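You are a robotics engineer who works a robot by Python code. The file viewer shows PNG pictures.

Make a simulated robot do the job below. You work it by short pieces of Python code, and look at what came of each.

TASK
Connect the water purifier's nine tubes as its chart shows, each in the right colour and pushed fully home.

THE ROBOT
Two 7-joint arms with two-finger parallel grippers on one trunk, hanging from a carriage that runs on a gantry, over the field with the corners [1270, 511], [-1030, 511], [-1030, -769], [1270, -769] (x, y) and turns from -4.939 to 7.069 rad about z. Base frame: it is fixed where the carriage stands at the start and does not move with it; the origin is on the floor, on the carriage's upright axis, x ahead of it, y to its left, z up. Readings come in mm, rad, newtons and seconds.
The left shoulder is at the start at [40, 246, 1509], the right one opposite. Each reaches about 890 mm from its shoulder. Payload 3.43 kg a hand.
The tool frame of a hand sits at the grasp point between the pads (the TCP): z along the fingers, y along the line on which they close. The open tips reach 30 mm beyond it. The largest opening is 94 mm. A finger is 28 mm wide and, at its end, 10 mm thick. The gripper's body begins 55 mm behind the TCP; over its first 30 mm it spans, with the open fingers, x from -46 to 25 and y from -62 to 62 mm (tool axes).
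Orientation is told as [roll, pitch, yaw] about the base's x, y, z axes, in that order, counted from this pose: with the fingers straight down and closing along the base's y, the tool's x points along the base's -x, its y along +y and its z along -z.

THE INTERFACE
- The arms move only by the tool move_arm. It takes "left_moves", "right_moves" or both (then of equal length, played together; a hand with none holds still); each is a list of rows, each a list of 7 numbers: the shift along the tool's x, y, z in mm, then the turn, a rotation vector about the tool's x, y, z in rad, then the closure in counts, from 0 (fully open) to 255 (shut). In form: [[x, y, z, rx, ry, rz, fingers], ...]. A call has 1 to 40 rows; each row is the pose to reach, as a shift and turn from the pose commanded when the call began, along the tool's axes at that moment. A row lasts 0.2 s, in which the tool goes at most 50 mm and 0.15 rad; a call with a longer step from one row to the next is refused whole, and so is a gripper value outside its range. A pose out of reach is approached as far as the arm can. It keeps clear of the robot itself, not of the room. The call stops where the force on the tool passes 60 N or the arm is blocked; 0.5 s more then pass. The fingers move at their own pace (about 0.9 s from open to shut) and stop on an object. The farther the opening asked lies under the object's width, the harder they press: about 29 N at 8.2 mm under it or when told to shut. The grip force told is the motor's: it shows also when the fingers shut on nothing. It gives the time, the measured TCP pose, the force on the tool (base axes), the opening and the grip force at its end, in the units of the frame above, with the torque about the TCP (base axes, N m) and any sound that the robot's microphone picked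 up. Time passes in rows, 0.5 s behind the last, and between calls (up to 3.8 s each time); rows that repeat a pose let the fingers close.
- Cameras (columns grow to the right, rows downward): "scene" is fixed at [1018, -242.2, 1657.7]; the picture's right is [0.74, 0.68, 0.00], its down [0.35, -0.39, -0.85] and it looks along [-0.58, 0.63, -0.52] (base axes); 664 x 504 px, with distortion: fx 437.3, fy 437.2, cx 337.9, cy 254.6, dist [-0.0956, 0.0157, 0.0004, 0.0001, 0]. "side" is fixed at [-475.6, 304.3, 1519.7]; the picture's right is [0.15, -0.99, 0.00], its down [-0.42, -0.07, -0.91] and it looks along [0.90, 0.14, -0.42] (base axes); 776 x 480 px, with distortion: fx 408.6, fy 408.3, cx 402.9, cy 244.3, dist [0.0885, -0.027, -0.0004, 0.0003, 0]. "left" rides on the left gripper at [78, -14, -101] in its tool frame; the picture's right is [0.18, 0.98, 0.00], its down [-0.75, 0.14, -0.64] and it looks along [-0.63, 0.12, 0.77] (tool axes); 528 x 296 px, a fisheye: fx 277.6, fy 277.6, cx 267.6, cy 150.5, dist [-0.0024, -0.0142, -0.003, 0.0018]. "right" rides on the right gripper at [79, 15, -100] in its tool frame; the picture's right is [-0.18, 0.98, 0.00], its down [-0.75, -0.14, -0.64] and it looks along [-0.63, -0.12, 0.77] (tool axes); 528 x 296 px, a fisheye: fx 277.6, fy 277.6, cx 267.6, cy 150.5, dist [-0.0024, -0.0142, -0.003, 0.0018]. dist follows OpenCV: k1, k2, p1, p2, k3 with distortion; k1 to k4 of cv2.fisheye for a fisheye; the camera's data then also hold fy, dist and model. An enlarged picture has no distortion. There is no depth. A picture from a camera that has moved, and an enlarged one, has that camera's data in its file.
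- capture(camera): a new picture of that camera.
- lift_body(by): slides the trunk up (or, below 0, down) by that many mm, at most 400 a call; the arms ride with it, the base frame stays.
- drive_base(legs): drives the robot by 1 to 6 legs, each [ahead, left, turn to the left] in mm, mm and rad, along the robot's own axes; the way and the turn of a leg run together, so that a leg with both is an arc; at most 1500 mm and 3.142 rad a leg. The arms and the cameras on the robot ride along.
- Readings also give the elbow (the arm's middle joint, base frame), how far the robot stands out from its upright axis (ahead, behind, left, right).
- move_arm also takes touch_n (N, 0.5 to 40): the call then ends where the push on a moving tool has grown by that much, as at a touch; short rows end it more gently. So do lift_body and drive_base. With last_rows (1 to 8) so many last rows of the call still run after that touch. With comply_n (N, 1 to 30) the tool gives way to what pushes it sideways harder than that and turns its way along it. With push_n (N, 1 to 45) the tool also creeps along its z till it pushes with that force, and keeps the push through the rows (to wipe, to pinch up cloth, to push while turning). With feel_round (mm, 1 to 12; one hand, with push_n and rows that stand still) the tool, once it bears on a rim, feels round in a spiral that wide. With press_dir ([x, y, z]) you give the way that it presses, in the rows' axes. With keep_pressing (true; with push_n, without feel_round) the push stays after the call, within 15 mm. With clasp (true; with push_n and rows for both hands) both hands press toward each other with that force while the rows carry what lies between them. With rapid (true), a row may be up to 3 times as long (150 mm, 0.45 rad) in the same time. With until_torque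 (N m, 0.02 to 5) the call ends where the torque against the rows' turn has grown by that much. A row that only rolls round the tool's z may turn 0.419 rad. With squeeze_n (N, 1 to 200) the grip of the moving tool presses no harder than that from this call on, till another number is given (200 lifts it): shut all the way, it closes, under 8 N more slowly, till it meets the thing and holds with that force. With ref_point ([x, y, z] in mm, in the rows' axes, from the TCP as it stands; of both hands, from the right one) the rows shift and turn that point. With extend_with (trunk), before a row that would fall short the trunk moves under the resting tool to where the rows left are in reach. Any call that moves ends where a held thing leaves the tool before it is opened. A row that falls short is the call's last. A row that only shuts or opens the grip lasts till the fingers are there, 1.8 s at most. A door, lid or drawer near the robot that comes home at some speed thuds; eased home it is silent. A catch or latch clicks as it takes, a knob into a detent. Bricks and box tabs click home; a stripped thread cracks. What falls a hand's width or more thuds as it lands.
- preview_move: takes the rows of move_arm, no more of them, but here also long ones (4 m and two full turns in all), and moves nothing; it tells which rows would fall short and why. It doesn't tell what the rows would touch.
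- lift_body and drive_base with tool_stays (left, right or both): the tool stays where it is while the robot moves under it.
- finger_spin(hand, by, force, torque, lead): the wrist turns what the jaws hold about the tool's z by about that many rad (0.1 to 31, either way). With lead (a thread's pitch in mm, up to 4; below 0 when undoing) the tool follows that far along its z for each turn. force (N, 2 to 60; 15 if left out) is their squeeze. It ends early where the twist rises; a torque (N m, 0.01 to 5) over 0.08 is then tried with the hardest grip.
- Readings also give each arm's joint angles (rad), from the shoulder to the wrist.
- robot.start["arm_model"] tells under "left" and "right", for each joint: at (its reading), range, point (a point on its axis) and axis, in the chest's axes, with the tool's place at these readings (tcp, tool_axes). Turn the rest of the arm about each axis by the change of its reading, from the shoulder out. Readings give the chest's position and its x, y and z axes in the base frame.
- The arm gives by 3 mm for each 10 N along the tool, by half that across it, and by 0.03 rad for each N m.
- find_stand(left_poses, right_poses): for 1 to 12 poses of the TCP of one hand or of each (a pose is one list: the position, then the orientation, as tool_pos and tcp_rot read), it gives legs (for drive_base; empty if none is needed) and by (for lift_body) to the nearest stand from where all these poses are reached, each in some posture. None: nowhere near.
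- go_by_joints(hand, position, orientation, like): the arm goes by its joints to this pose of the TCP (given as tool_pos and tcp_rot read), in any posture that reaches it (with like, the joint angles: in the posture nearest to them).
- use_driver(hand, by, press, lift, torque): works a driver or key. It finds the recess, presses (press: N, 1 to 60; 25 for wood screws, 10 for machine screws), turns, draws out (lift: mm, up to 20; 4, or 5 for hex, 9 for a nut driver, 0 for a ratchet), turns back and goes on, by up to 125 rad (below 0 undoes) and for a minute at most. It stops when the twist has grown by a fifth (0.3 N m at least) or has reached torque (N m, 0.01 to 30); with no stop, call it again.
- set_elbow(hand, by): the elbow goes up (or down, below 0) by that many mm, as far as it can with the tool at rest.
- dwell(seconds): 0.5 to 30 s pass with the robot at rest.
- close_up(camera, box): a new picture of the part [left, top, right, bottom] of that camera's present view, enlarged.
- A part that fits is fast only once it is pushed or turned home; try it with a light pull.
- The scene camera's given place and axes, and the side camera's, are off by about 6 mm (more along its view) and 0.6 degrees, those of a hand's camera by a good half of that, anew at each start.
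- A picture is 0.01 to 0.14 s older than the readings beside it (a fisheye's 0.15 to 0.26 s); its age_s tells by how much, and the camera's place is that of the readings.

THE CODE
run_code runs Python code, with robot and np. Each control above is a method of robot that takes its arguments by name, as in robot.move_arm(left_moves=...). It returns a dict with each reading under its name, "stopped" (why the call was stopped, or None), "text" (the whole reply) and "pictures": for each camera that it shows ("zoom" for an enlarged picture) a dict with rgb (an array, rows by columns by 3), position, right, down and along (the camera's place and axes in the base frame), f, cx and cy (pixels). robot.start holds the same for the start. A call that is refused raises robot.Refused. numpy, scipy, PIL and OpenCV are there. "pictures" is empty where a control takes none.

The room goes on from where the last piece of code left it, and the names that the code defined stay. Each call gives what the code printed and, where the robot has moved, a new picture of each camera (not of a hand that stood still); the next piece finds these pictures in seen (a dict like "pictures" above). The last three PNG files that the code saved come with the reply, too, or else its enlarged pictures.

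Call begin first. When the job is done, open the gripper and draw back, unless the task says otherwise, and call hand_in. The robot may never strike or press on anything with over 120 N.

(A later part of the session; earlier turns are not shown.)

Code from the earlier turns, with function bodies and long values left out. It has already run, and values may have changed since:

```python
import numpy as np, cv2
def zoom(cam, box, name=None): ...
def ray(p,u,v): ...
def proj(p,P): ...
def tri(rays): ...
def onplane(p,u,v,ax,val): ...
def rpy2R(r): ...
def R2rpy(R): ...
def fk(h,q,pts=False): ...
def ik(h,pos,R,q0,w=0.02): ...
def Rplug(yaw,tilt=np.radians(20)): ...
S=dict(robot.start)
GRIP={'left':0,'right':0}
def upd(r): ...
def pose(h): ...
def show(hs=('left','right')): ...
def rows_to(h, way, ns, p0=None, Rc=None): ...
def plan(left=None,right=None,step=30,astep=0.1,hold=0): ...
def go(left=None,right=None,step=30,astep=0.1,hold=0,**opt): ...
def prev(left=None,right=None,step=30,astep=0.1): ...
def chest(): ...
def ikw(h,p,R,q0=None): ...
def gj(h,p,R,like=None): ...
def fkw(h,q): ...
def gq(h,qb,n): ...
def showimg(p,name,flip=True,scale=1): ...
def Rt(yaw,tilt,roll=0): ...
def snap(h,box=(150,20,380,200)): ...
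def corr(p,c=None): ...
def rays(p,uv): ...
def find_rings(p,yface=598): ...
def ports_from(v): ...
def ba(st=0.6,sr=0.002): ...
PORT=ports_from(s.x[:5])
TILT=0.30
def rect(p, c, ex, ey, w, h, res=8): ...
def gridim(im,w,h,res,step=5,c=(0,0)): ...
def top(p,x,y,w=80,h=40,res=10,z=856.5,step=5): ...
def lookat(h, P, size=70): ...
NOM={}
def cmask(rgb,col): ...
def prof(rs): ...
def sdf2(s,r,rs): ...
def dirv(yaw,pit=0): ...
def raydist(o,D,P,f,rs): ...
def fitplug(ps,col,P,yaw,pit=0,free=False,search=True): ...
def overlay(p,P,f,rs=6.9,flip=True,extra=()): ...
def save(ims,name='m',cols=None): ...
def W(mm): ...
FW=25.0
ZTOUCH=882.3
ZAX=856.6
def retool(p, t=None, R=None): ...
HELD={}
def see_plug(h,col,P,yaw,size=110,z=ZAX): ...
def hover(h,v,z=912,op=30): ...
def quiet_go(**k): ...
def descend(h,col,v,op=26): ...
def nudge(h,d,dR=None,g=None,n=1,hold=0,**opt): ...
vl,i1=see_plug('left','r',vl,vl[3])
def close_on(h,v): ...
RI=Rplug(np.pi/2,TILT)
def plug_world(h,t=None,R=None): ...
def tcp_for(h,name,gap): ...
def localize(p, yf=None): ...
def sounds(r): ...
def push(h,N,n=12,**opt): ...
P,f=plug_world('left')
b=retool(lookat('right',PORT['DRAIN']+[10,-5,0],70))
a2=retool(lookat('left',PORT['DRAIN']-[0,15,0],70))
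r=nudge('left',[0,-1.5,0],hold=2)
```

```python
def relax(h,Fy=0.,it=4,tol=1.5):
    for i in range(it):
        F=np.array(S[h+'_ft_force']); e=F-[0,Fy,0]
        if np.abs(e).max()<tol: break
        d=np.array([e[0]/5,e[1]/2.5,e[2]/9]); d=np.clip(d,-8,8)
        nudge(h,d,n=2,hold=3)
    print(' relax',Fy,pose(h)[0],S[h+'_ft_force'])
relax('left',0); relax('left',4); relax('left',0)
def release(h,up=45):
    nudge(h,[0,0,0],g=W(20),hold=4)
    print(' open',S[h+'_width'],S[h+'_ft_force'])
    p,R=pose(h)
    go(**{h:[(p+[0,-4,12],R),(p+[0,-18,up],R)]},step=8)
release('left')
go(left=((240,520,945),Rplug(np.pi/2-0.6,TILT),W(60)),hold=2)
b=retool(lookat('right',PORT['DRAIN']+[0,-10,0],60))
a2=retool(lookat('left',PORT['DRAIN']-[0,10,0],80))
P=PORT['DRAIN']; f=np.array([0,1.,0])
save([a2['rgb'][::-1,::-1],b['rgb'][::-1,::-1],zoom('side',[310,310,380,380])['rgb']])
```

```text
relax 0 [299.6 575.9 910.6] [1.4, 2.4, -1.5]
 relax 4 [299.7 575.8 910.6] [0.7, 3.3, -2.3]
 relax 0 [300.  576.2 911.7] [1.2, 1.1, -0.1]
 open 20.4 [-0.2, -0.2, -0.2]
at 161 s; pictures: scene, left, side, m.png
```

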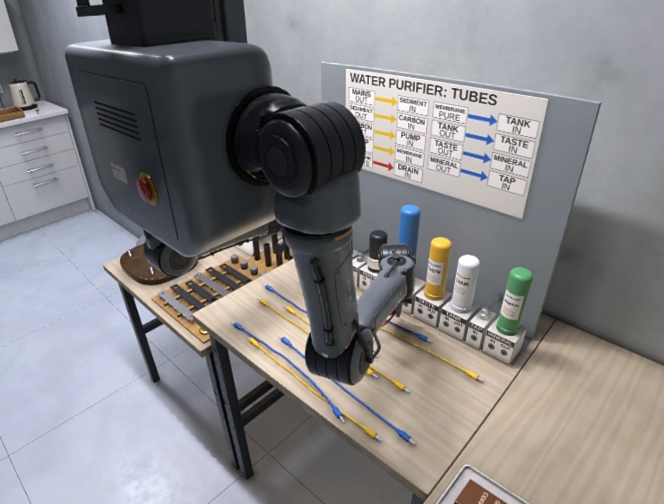

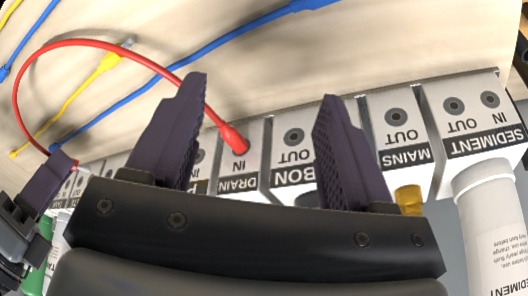

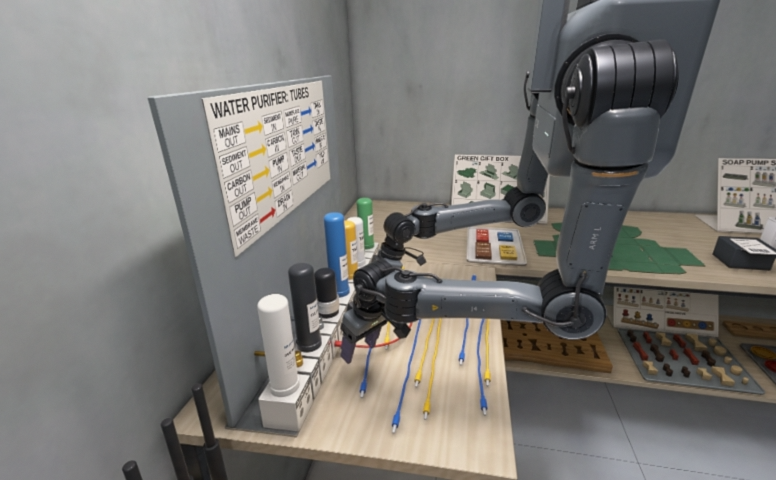

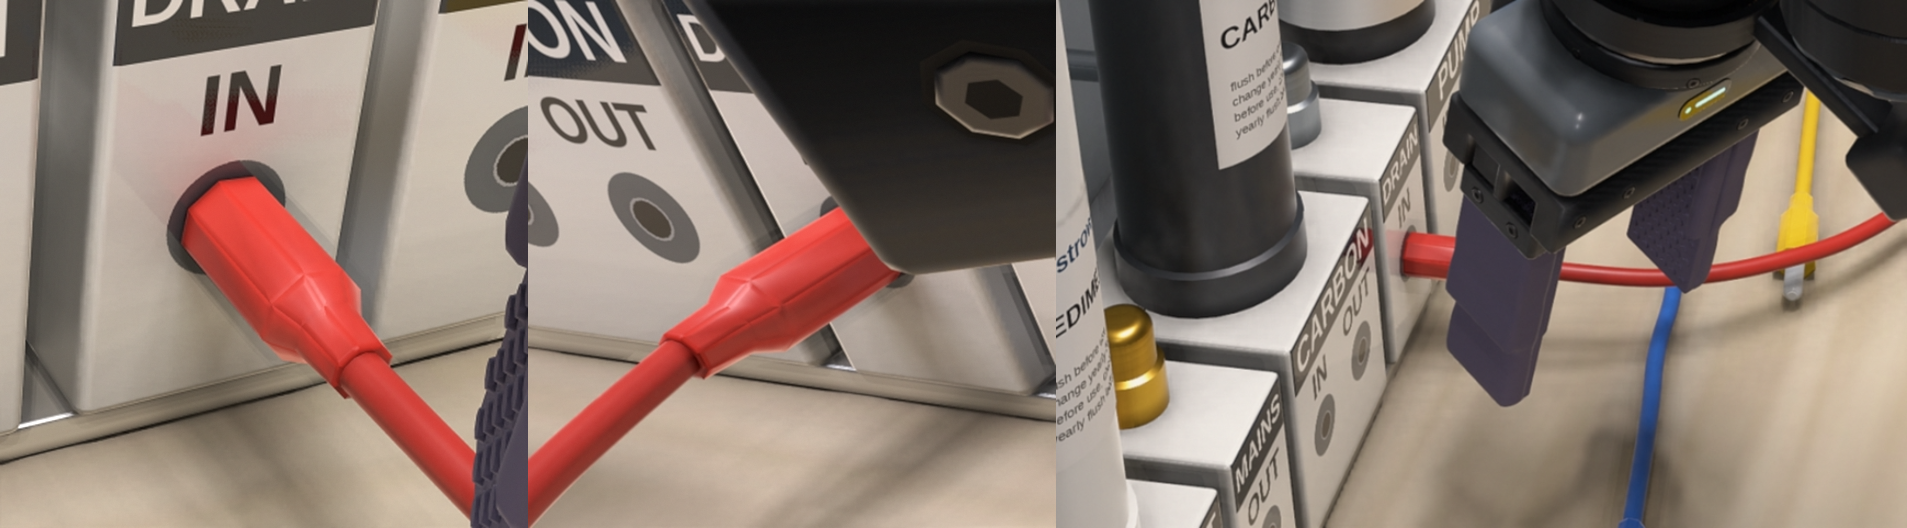

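```python
a=retool(snap('left',[170,60,430,200])); a,d=localize(a)
a2['position']=a2['position']+d
ims=[overlay(a2,PORT['DRAIN']-[0,g,0],np.array([0,1.,0]),rs=6.9) for g in (0,)]
print(fitplug([a2],'r',PORT['DRAIN'],np.pi/2,search=False),PORT['DRAIN'])
def watch_pose(h,name):
    sg=-1 if h=='left' else 1
    return (PORT[name]+[sg*165,-75,60],Rplug(np.pi/2+sg*0.75,0.42),W(70))
t,R=tcp_for('right','WASTE',6)
go(left=((270,520,950),Rplug(np.pi/2-0.6,TILT)),right=((480,535,920),RI),step=10,astep=0.08)
go(left=watch_pose('left','WASTE'),right=(t,R),step=6,hold=3); show()
def look_ins(h,name,other=True):
    a=retool(snap(h,[130,40,400,200])); a,d=localize(a)
    if d is None: d=np.zeros(3)
    P,f=plug_world(h); P=P+d
    print(' tip-port',P+f*17-PORT[name])
    a2=retool(lookat(h,PORT[name]-[0,15,0],70)); a2['position']=a2['position']+d
    ims=[overlay(a2,P,f,extra=[PORT[name]])]
    if other:
        o='left' if h=='right' else 'right'
        b0=retool(snap(o,[160,30,370,200])); b0,d2=localize(b0)
        b=retool(lookat(o,PORT[name]+[0,-10,0],55))
        if d2 is not None: b['position']=b['position']+d2
        ims.append(overlay(b,P,f,extra=[PORT[name]])); LAST['b']=b
    LAST['a']=a2; LAST['P']=P; LAST['f']=f
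    return P+f*17-PORT[name],ims
LAST={}
e,im2=look_ins('right','WASTE')
save(ims+im2)
```

```text
loc left ['CARB_OUT', 'MAINS'] [-1.72  0.18  0.66] res 0.12177778772343117
(array([299.16, 602.54, 884.67,   1.56,   0.  ,   6.79]), 0.1823939980058997, 172) [299.42 602.49 884.67]
t 169.7 stopped None base [392.1, 76.5, 1.573] chest [392.2, 78.0, 1479.3]
  left [298.3, 528.6, 944.1] [0.003, -0.417, 0.826] F [-1.4, -0.2, 0.6] T [0.02, 0.01, -0.02] w 70.3 g 0.0 q [-0.058, -0.031, -0.124, 1.648, -0.571, -1.194, -0.058]
  right [464.9, 554.2, 911.8] [-0.002, -0.299, 1.568] F [0.2, 0.3, 0.1] T [0.0, 0.02, 0.0] w 12.1 g 29.0 q [0.141, 0.084, -0.593, 1.433, 0.072, -1.258, 0.534]
  loc right ['TASTE_IN'] [-1.08  1.09  0.54] res 0.08217548858360146
 tip-port [-0.29 -4.65  1.42]
  loc left ['MEM_IN', 'PUMP_OUT', 'PUMP_IN'] [-0.8   0.73 -0.11] res 0.16297733018581084
at 170 s; pictures: scene, right, left, side, m.png
```

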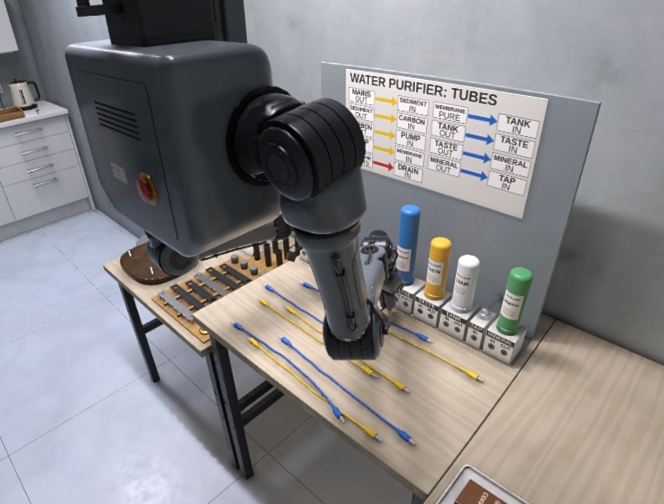

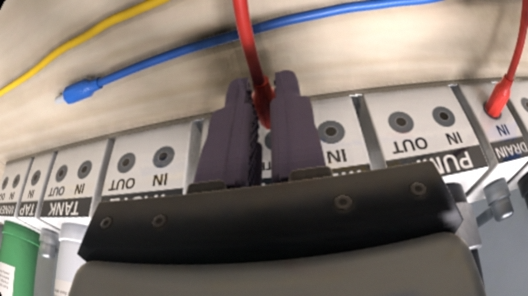

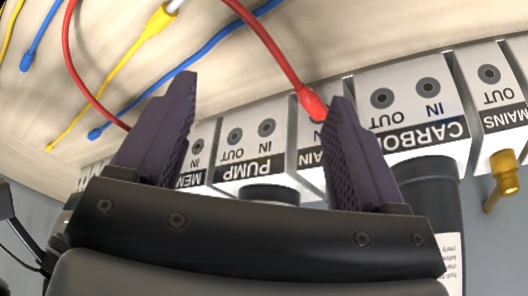

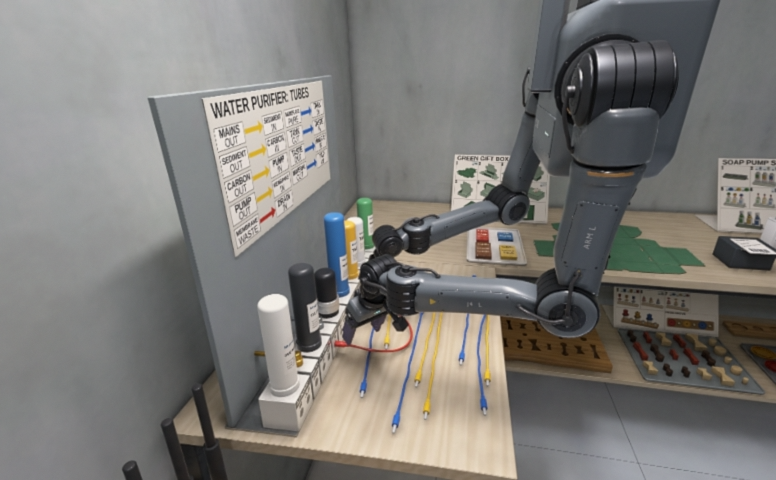

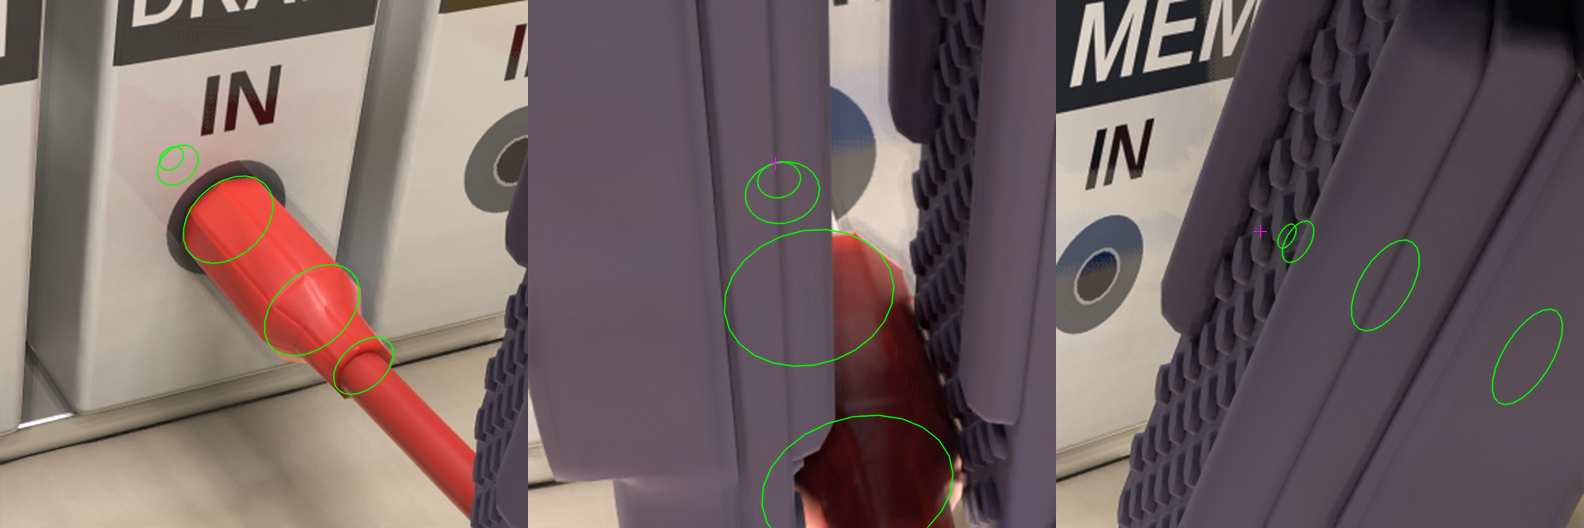

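```python
def watch_pose(h,name,az=0.95,dist=215,tilt=0.5):
    sg=-1 if h=='left' else 1
    R=Rplug(np.pi/2+sg*az,tilt); d=R@(np.array([0,0,10.])-NOM[h][0]); d/=np.linalg.norm(d)
    return (PORT[name]-[0,10,0]-d*dist,R,0)
HELD['right']['lat']=-0.7
w=watch_pose('left','WASTE'); print(w[0])
go(left=w,step=10,hold=3)
e,im2=look_ins('right','WASTE')
save(im2); show()
```

```text
[321.75 463.43 981.46]
  loc right ['TASTE_IN'] [-0.76  0.92  0.6 ] res 0.06038868545587661
 tip-port [ 1.23 -4.62  1.48]
  loc left ['TANK_IN', 'MEM_IN', 'PUMP_OUT', 'TAP', 'TANK_OUT', 'MIN_OUT', 'MIN_IN'] [-0.82  2.14 -0.68] res 0.45928228378164704
t 171.9 stopped None base [392.0, 76.5, 1.573] chest [392.2, 78.1, 1479.3]
  left [320.1, 461.8, 981.7] [-0.006, -0.504, 0.621] F [0.6, 0.2, -0.5] T [-0.01, 0.03, 0.0] w 94.0 g 0.0 q [-0.22, -0.188, 0.044, 1.866, -0.955, -1.248, -0.096]
  right [464.9, 554.4, 911.8] [-0.002, -0.299, 1.568] F [0.2, -1.0, -0.4] T [0.02, 0.01, 0.0] w 12.1 g 29.3 q [0.141, 0.084, -0.593, 1.433, 0.072, -1.258, 0.534]
at 172 s; pictures: scene, left, side, m.png
```

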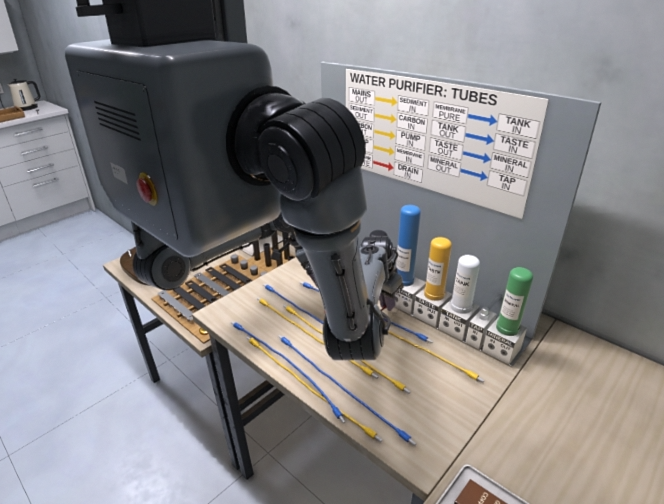

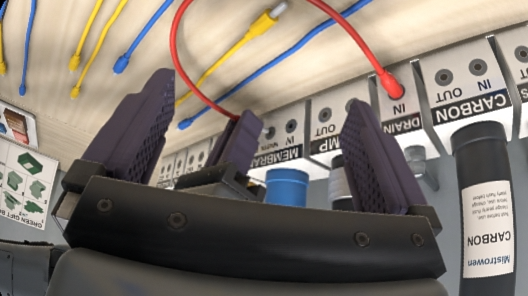

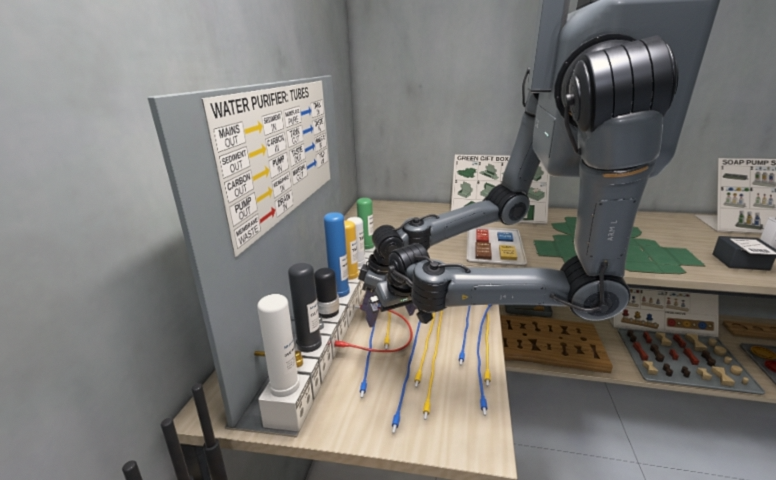

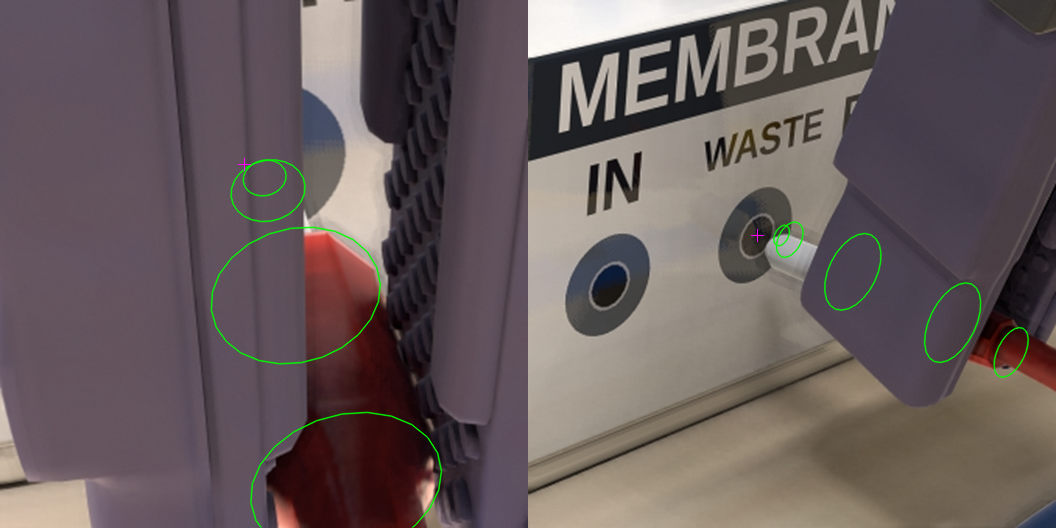

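```python
HELD['right'].update(pit=-0.055,dz=HELD['right']['dz']-1.7,fwd=HELD['right']['fwd']+1.0)
t,R=tcp_for('right','WASTE',5)
go(right=(t+[0.3,-0.5,-0.3],R),hold=3)
e,im2=look_ins('right','WASTE')
save(im2)
```

```text
loc right ['TASTE_IN'] [-0.12  0.29  0.34] res 0.02679115286105116
 tip-port [-0.51 -4.24  0.31]
  loc left ['MEM_IN', 'PUMP_OUT', 'TAP', 'TANK_OUT', 'TANK_IN', 'MIN_OUT', 'MIN_IN'] [-0.78  2.83 -0.24] res 0.4763309053446392
at 173 s; pictures: scene, side, m.png
```

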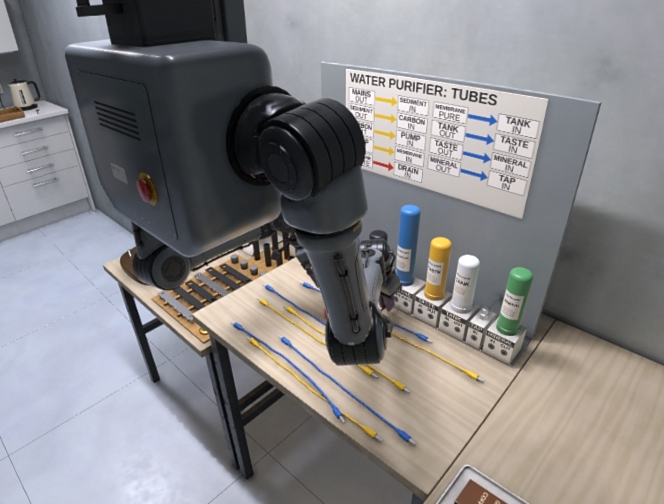

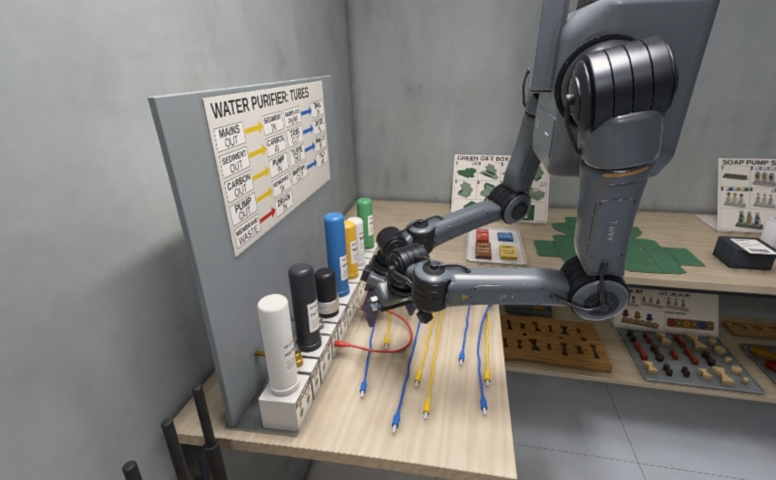

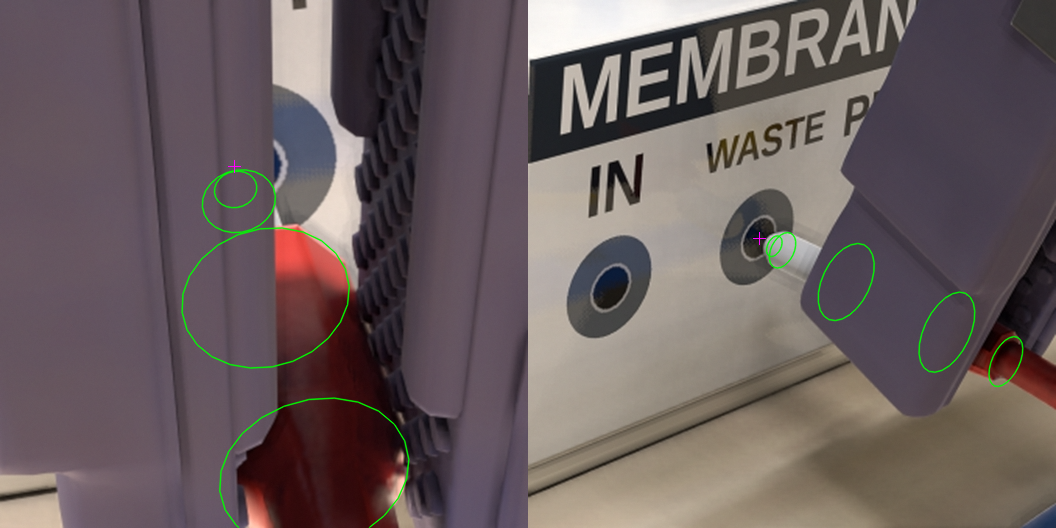

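```python
def enter(h,name,e):
    nudge(h,[-e[0],0,-e[2]],hold=1)
    y0=pose(h)[0][1]
    import io,contextlib
    with contextlib.redirect_stdout(io.StringIO()): r=nudge(h,[0,20,0],n=20,touch_n=6)
    depth=e[1]+pose(h)[0][1]-y0
    print(' entered %.1f'%depth,'F',S[h+'_ft_force'],[s for s in sounds(r) if 'stopped' not in s]); return depth
def home(h,name):
    r=push(h,20,10); snapd='snap' in r['text']
    P,f=plug_world(h); print(' front-port',P-PORT[name],'snap',snapd)
    if not snapd: return False
    F=np.array(S[h+'_ft_force']); nudge(h,np.array([F[0]/5,F[1]/2.5,F[2]/9]),n=3,hold=3)
    y0=pose(h)[0][1]; relax(h,4,it=3,tol=2.0); print(' moved under pull %.1f'%(pose(h)[0][1]-y0)); relax(h,0,it=2,tol=2.5)
    return True
d=enter('right','WASTE',e)
if d>3 and home('right','WASTE'):
    release('right')
def seat(o,name,col):
    b0=retool(snap(o,[160,30,370,200])); b0,d2=localize(b0)
    b=retool(lookat(o,PORT[name]+[0,-12,0],60))
    if d2 is not None: b['position']=b['position']+d2
    try:
        v,er,n=fitplug([b],col,PORT[name],np.pi/2,search=False); print(' seat',name,v[:3]-PORT[name],'rms %.2f'%er)
    except Exception as ex: print('seat fit failed',ex)
    return overlay(b,PORT[name],np.array([0,1.,0]))
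save([seat('left','WASTE','r')])
```

```text
entered 11.6 F [1.1, -2.3, 0.5] []
 push 20 ['heard: snap'] F [1.5, -20.6, 6.4] T [-0.26, 0.0, -0.1] w 12.3
 front-port [-0.25 -0.3  -1.07] snap True
 relax 4 [463.  573.6 909.5] [-0.5, 2.3, -1.7]
 moved under pull -0.8
 relax 0 [463.  573.6 909.5] [-0.5, 2.3, -1.7]
 open 20.2 [0.0, -0.3, 0.6]
  loc left ['TANK_IN', 'TASTE_OUT', 'MEM_IN', 'PUMP_OUT', 'TAP', 'TANK_OUT', 'MIN_OUT', 'MIN_IN'] [-0.69  1.19 -0.66] res 0.27772495654227214
 seat WASTE [0.  0.2 0. ] rms 0.19
at 188 s; pictures: scene, right, side, m.png
```

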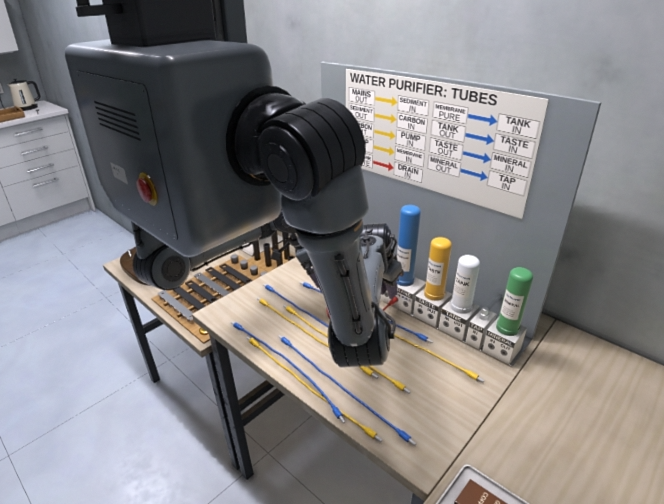

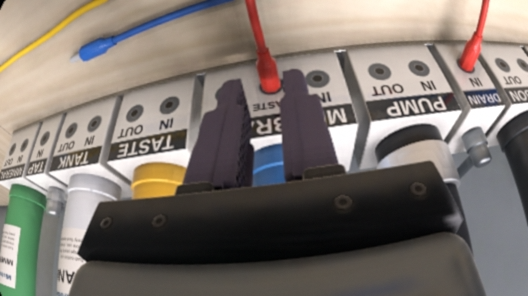

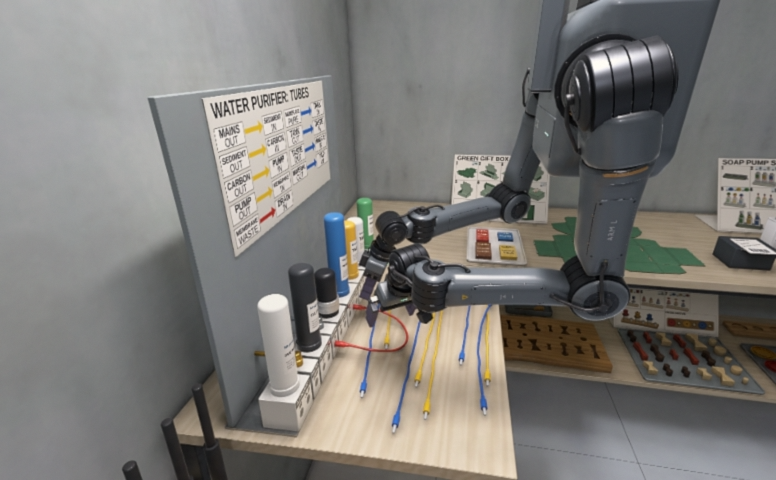

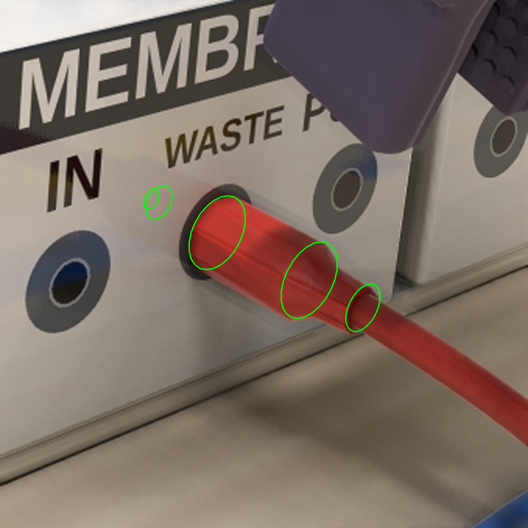

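```python
def stand(x,y,stay=None):
    bx,by,bh=S['robot x, y, heading']; c=np.array(S['chest position'])
    dx,dy=x-c[0],y-c[1]
    kw={'tool_stays':stay} if stay else {}
    r=upd(robot.drive_base(legs=[[float(dy),float(-dx),0.0]],**kw))
    if r['stopped']: print('STOPPED',r['stopped'])
    print(' base',S['robot x, y, heading'],S['chest position'])
def descend(h,col,v,op=26):
    t,R,g=hover(h,v,op=op)
    r=quiet_go(**{h:((t[0],t[1],889),R,g)},step=4,hold=1,touch_n=4)
    if r['stopped']: raise RuntimeError('early touch %s %s'%(pose(h)[0],r['stopped']))
    r=quiet_go(**{h:((t[0],t[1],878),R)},step=1.0,touch_n=3)
    p,Rm=pose(h); print(' touch',h,p,'F',S[h+'_ft_force'],'stop',bool(r['stopped']))
    if abs(p[2]-ZTOUCH)>2.2: raise RuntimeError('odd touch height')
    v2,im=see_plug(h,col,v,v[3],z=p[2]-ZTOUCH+ZAX)
    f=dirv(v2[3]); l=np.array([-f[1],f[0],0]); d=v2[:3]-p
    ya=np.arctan2(-Rm[1,0],-Rm[0,0])
    print(' rel fwd %.1f lat %.1f dyaw %.3f'%(d@f,d@l,(v2[3]-ya+np.pi)%(2*np.pi)-np.pi))
    HELD[h]={'fwd':float(d@f),'dz':ZAX-ZTOUCH,'lat':float(d@l)}
    return v2,im
LAT0={'left':0.,'right':-0.5}
def close_on(h,v):
    f=dirv(v[3]); l=np.array([-f[1],f[0],0]); H=HELD[h]
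    d=f*(H['fwd']-FW)+l*(H['lat']-LAT0[h])+[0,0,0.3]
    if np.linalg.norm(d)>6: raise RuntimeError('large correction %s'%d)
    nudge(h,d); H['fwd']=FW; H['dz']-=0.3; H['lat']=LAT0[h]
    nudge(h,[0,0,0],g=255,hold=4); print(' grip',h,S[h+'_width'],S[h+'_grip_force'],S[h+'_ft_force'])
    if not 11<S[h+'_width']<14: raise RuntimeError('odd grip width')
go(left=((330,430,990),Rplug(np.pi/2,TILT),W(36)),right=((560,490,990),Rplug(np.pi/2,TILT),W(36)),step=20)
stand(560,50)
vr=np.array([774,513,ZAX,-0.03,0,6.8])
t,R,g=hover('right',vr,z=925,op=40)
go(left=((470,430,990),Rplug(2.6,TILT)),right=(t+[0,0,40],R,g),step=20)
go(right=(t,R,g),step=15,hold=2)
vr,i1=see_plug('right','y',vr,vr[3],120)
save([i1]); show()
```

```text
base [560.1, 51.3, 1.577] [559.5, 49.0, 1479.8]
Traceback (most recent call last):
  File "code41", line 34, in <module>
    go(left=((470,430,990),Rplug(2.6,TILT)),right=(t+[0,0,40],R,g),step=20)
                                                   ~^~~~~~~~~
TypeError: can only concatenate tuple (not "list") to tuple
at 192 s; pictures: scene, right, left, side
```

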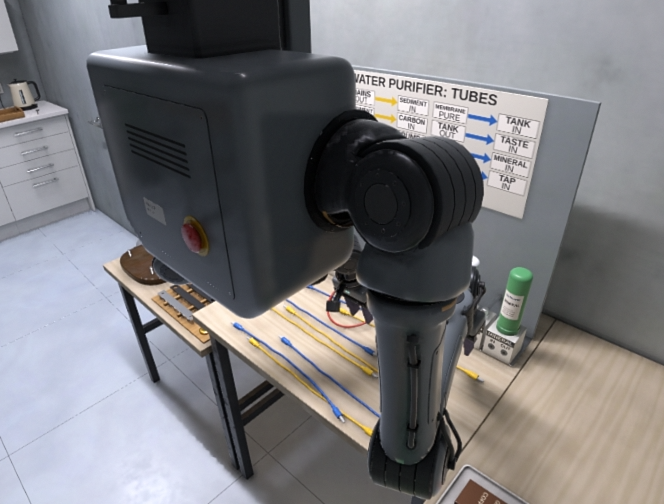

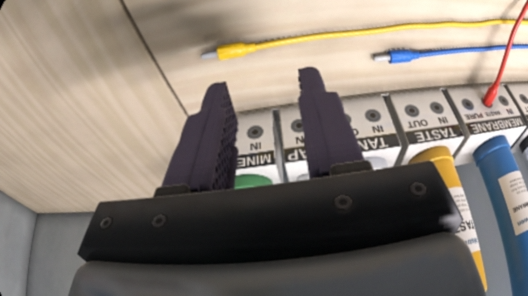

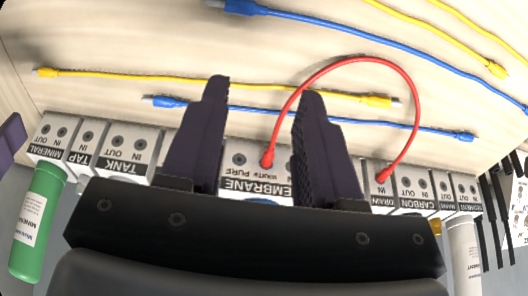

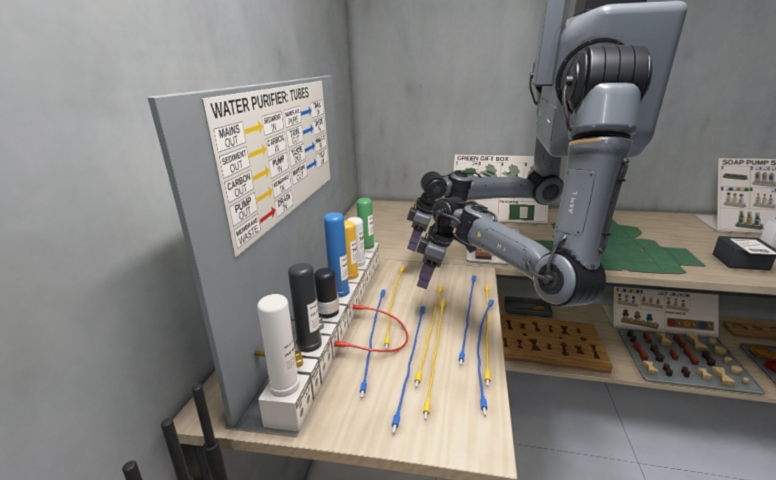

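```python
def hover(h,v,z=912,op=30):
    t=np.array(v[:3])-dirv(v[3])*FW; return (np.array([t[0],t[1],z]),Rplug(v[3],TILT),W(op))
t,R,g=hover('right',vr,z=925,op=40)
go(left=((470,430,990),Rplug(2.6,TILT)),right=(t+[0,-10,40],R,g),step=20)
go(right=(t,R,g),step=15,hold=2)
vr,i1=see_plug('right','y',vr,vr[3],120)
save([i1]); show()
```

```text
plug right [771.17 509.7  856.6   -0.04   0.     6.73] rms 0.19 n 184
t 197.4 stopped None base [560.6, 51.3, 1.577] chest [559.9, 49.0, 1479.8]
  left [469.4, 428.7, 992.5] [-0.003, -0.302, 2.601] F [0.8, -1.1, 1.1] T [-0.01, 0.0, -0.02] w 35.9 g 0.1 q [0.305, 0.332, -1.133, 1.78, 0.658, -1.824, 1.454]
  right [748.7, 514.5, 924.5] [-0.007, -0.297, -0.029] F [0.4, -0.5, -0.1] T [-0.03, -0.01, 0.0] w 39.9 g 0.0 q [0.276, 0.155, -0.675, 1.328, 0.695, -1.662, 1.513]
at 197 s; pictures: scene, right, left, side, m.png
```

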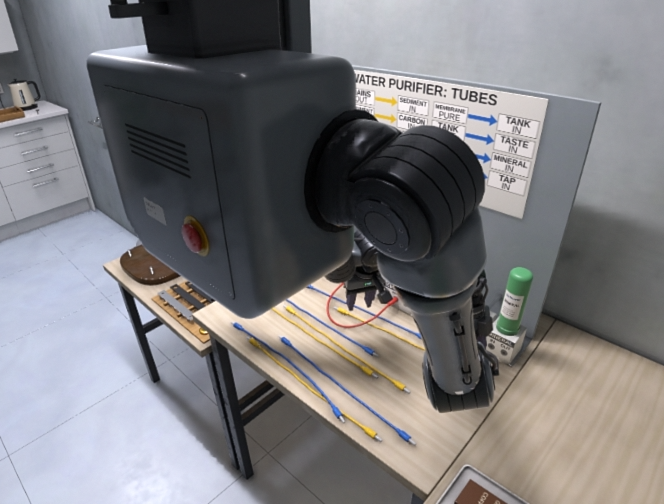

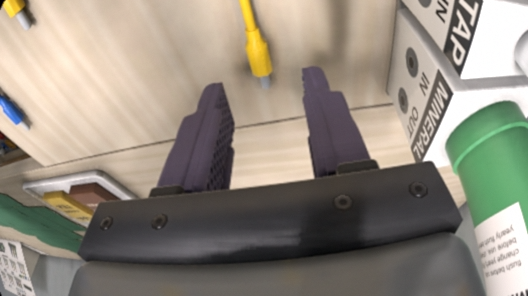

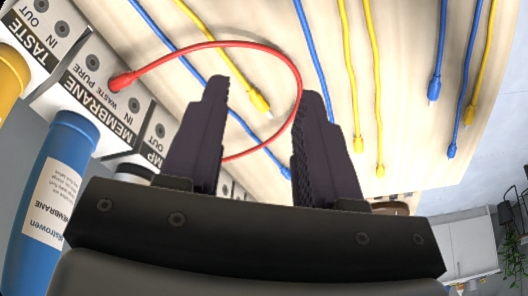

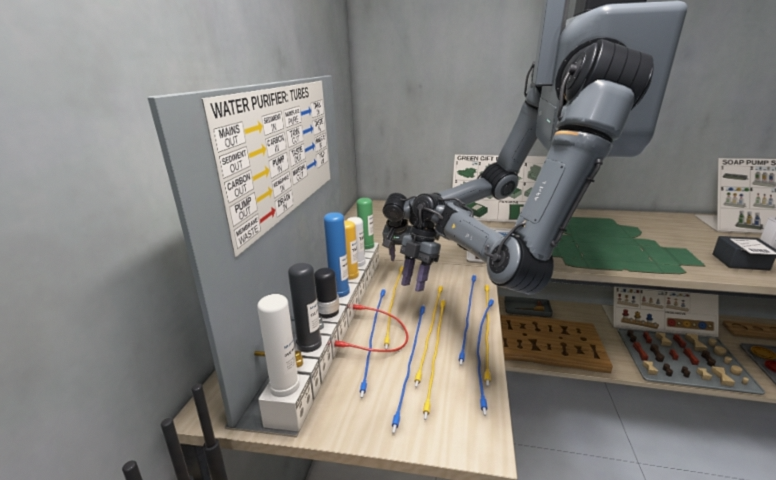

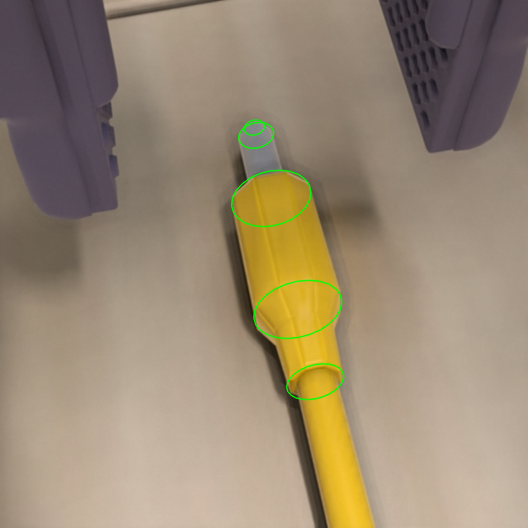

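```python
vr,i1=descend('right','y',vr); close_on('right',vr)
p,R=pose('right')
go(right=[(p+[5,0,12],R),(p+[168,-15,12],Rplug(0,TILT))],step=8,hold=2)
vl=np.array([514,480,ZAX,np.pi+0.03,0,6.8])
t,R,g=hover('left',vl,z=930,op=40)
go(left=[(t+[0,0,50],R,g),(t,R,g)],step=15,hold=2)
vl,i2=see_plug('left','y',vl,vl[3],140)
save([i1,i2]); show()
```

```text
touch right [746.4 512.7 882.7] F [0.5, -0.2, 0.9] stop True
 plug right [770.09 510.72 857.    -0.03   0.     6.75] rms 0.18 n 222
 rel fwd 23.7 lat -1.2 dyaw 0.008
 grip right 12.2 28.7 [0.0, 0.2, 0.7]
 plug left [516.83 498.31 856.6    3.14   0.     6.71] rms 0.29 n 167
t 211.8 stopped None base [560.6, 51.3, 1.577] chest [559.9, 49.0, 1479.9]
  left [540.2, 482.5, 929.1] [-0.004, -0.303, -3.11] F [0.6, -0.5, 0.1] T [0.01, 0.03, -0.01] w 40.1 g 0.2 q [0.384, -0.086, -0.977, 1.131, 0.757, -1.707, 1.756]
  right [912.7, 495.5, 895.7] [0.005, -0.294, -0.005] F [-0.1, 0.7, -0.4] T [0.04, -0.01, 0.03] w 12.2 g 29.2 q [0.087, 0.218, -0.227, 1.377, 0.546, -1.457, 1.241]
at 212 s; pictures: scene, right, left, side, m.png
```

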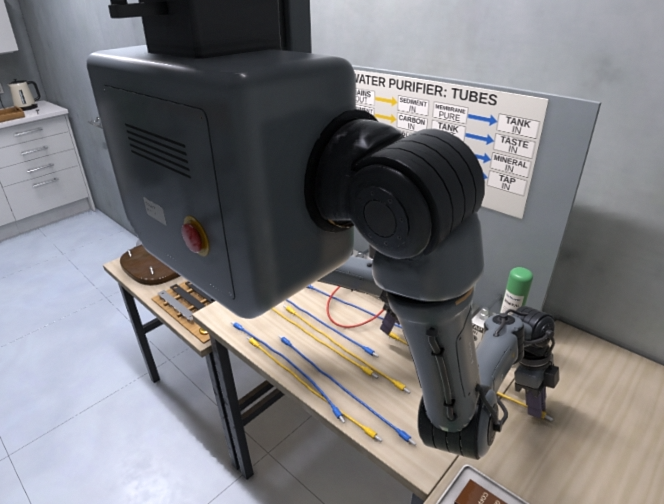

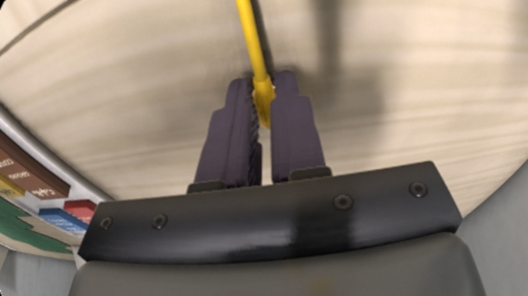

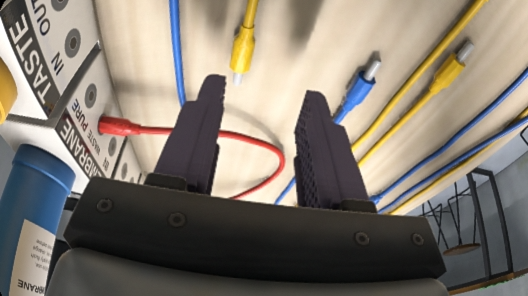

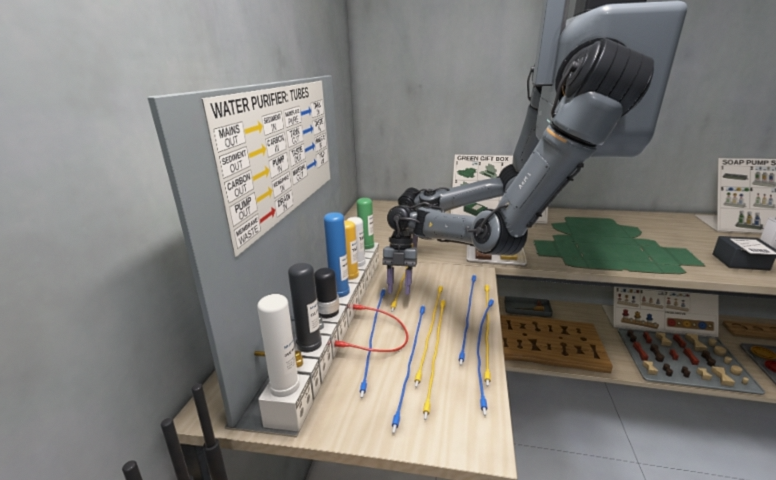

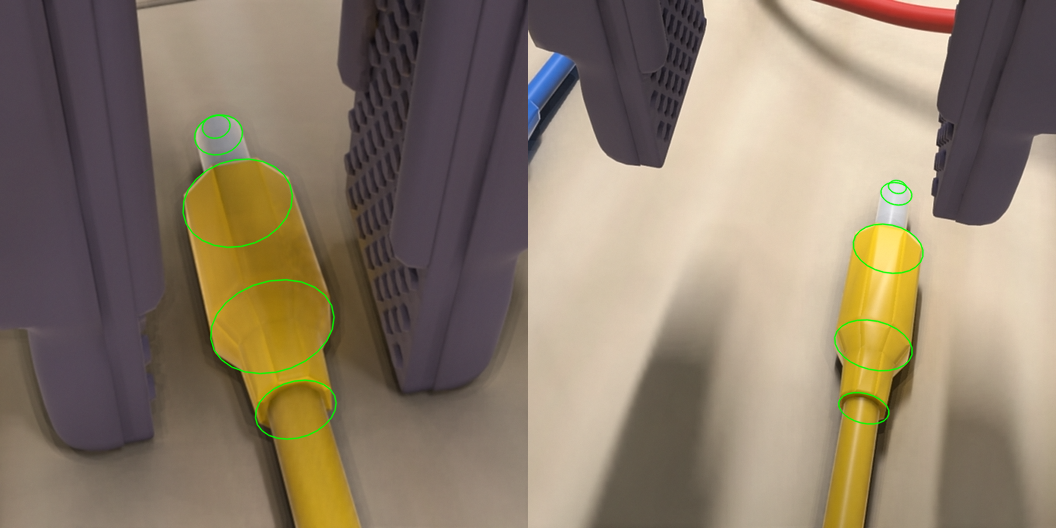

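```python
def pick(h,col,v):
    go(**{h:hover(h,v)},step=15,hold=2)
    v,i0=see_plug(h,col,v,v[3])
    v,i1=descend(h,col,v); close_on(h,v); return i1
def make_U(y=490,z=985,back=0):
    (pl,Rl),(pr,Rr)=pose('left'),pose('right')
    u=pr-pl; u[2]=0; u/=np.linalg.norm(u); c=(pl+pr)/2
    def at(p,zz): return np.array([p[0],p[1],zz])
    L=[(at(pl+u*4,900),Rl)]; Q=[(at(pr-u*4,900),Rr)]
    if back: L.append((at(pl+u*6-[0,back,0],900),Rl)); Q.append((at(pr-u*6-[0,back,0],900),Rr))
    ym=min(c[1]-back,y)
    L+=[((c[0]-172,ym,z-20),Rplug(np.pi-0.1,TILT)),((c[0]-150,ym,z),Rplug(2.36,TILT)),((c[0]-108,ym,z),RI)]
    Q+=[((c[0]+172,ym,z-20),Rplug(0.1,TILT)),((c[0]+150,ym,z),Rplug(0.78,TILT)),((c[0]+108,ym,z),RI)]
    go(left=L,right=Q,step=15,astep=0.09)
def carry(name,ybase=70):
    # drive so that the left hand is before its port
    pl,_=pose('left'); c=np.array(S['chest position'])
    dx=PORT[name][0]-pl[0]; dy=min(ybase-c[1],500-pl[1])
    stand(c[0]+dx,c[1]+dy)
def present_left(name,dxr=210):
    t,R=tcp_for('left',name,6); x=PORT[name][0]
    go(left=[((t[0],t[1]-12,960),R),(t-[0,8,0],R),(t,R)],right=[((x+dxr,520,975),RI),((x+dxr,520,955),RI),((x+dxr,525,955),RI)],step=10,hold=3)
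    return look_ins('left',name,other=False)
i1=pick('left','y',vl)
make_U(); show()
carry('PUMP_OUT'); show()
save([i1])
```

```text
plug left [517.06 497.91 856.6    3.15   0.     6.86] rms 0.37 n 211
 touch left [541.  496.2 883.1] F [-0.4, -0.8, -0.2] stop True
 plug left [516.85 496.83 857.4    3.15   0.     6.86] rms 0.47 n 210
 rel fwd 24.1 lat -0.8 dyaw -0.002
 grip left 12.1 28.8 [0.5, 0.0, 0.2]
t 224.0 stopped None base [562.2, 53.5, 1.574] chest [561.8, 50.3, 1479.7]
  left [619.9, 490.2, 985.5] [-0.003, -0.292, 1.57] F [0.2, 0.3, -0.8] T [0.01, -0.02, 0.03] w 12.1 g 29.6 q [0.298, -0.002, -0.894, 1.485, -0.056, -1.489, 0.948]
  right [835.6, 491.7, 985.0] [-0.001, -0.3, 1.57] F [-0.1, 0.2, -0.3] T [0.0, 0.0, 0.01] w 12.2 g 28.9 q [-0.133, -0.028, 0.14, 1.864, -0.222, -1.429, 0.084]
 base [328.3, 54.8, 1.568] [327.7, 60.2, 1480.3]
t 226.0 stopped None base [328.3, 54.8, 1.568] chest [327.7, 60.2, 1480.3]
  left [387.6, 500.6, 984.9] [0.001, -0.294, 1.569] F [-0.4, 0.3, 0.3] T [0.03, 0.0, 0.05] w 12.1 g 28.9 q [0.3, 0.0, -0.899, 1.485, -0.052, -1.491, 0.953]
  right [603.9, 500.4, 984.9] [-0.002, -0.301, 1.564] F [0.0, 0.2, -0.9] T [-0.01, 0.0, -0.01] w 12.2 g 29.0 q [-0.133, -0.026, 0.138, 1.864, -0.22, -1.429, 0.087]
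at 226 s; pictures: scene, right, left, side, m.png
```

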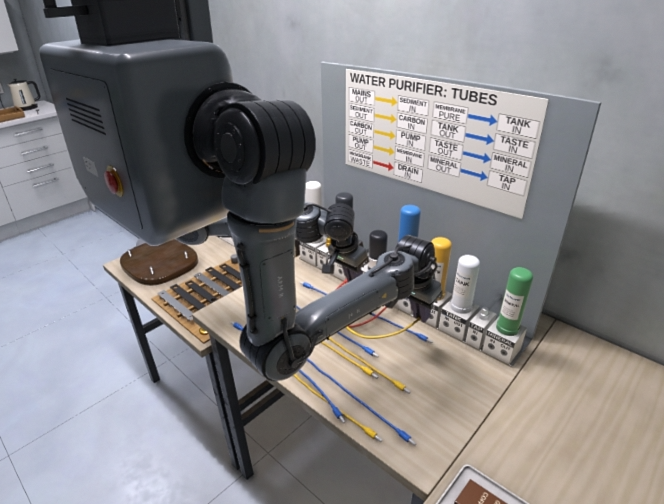

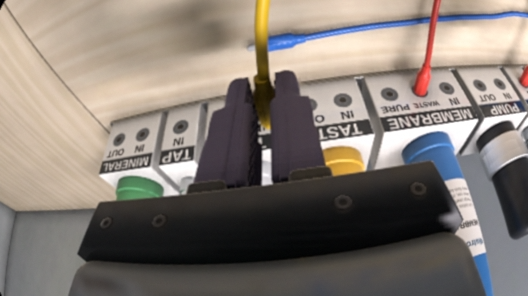

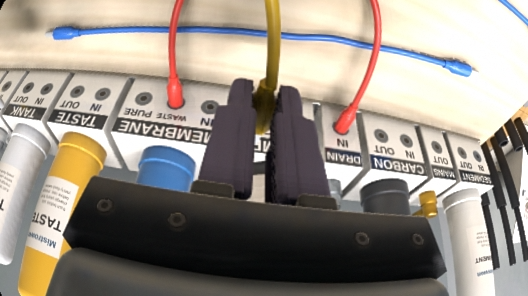

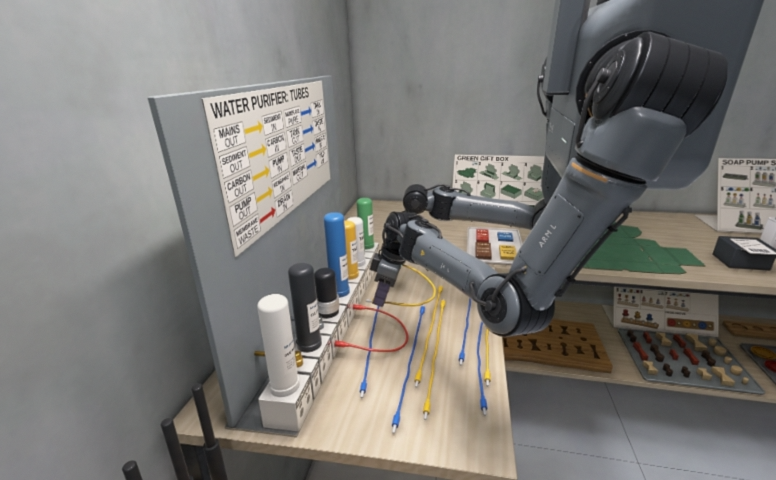

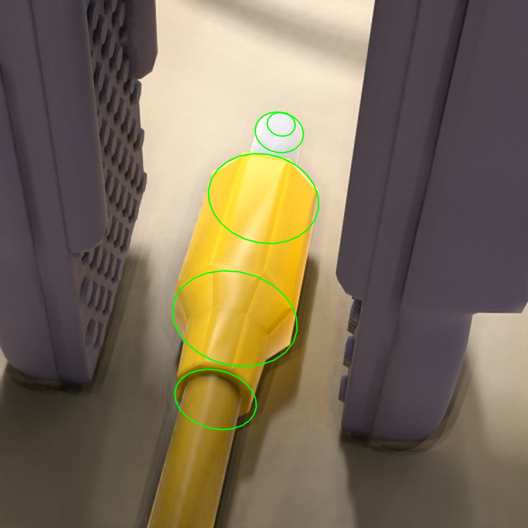

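```python
stand(PORT['PUMP_OUT'][0]+60,70,'both')
e,ims=present_left('PUMP_OUT'); show()
save(ims)
```

```text
base [439.0, 71.2, 1.562] [441.3, 68.9, 1479.8]
  loc left ['MEM_IN'] [0.19 0.87 1.41] res 0.09526386130693254
 tip-port [ 0.33 -5.79  1.57]
t 232.1 stopped None base [439.1, 71.2, 1.562] chest [441.3, 68.9, 1479.8]
  left [381.5, 553.8, 910.7] [0.0, -0.303, 1.565] F [-0.7, -0.1, 0.5] T [-0.03, 0.0, 0.02] w 12.1 g 28.7 q [0.211, 0.117, -0.649, 1.389, -0.113, -1.243, 0.764]
  right [592.4, 525.3, 955.3] [-0.002, -0.299, 1.57] F [1.0, 0.2, -0.3] T [0.01, 0.0, 0.01] w 12.2 g 29.1 q [-0.019, 0.127, -0.365, 1.707, 0.0, -1.365, 0.384]
at 232 s; pictures: scene, right, left, side, m.png
```

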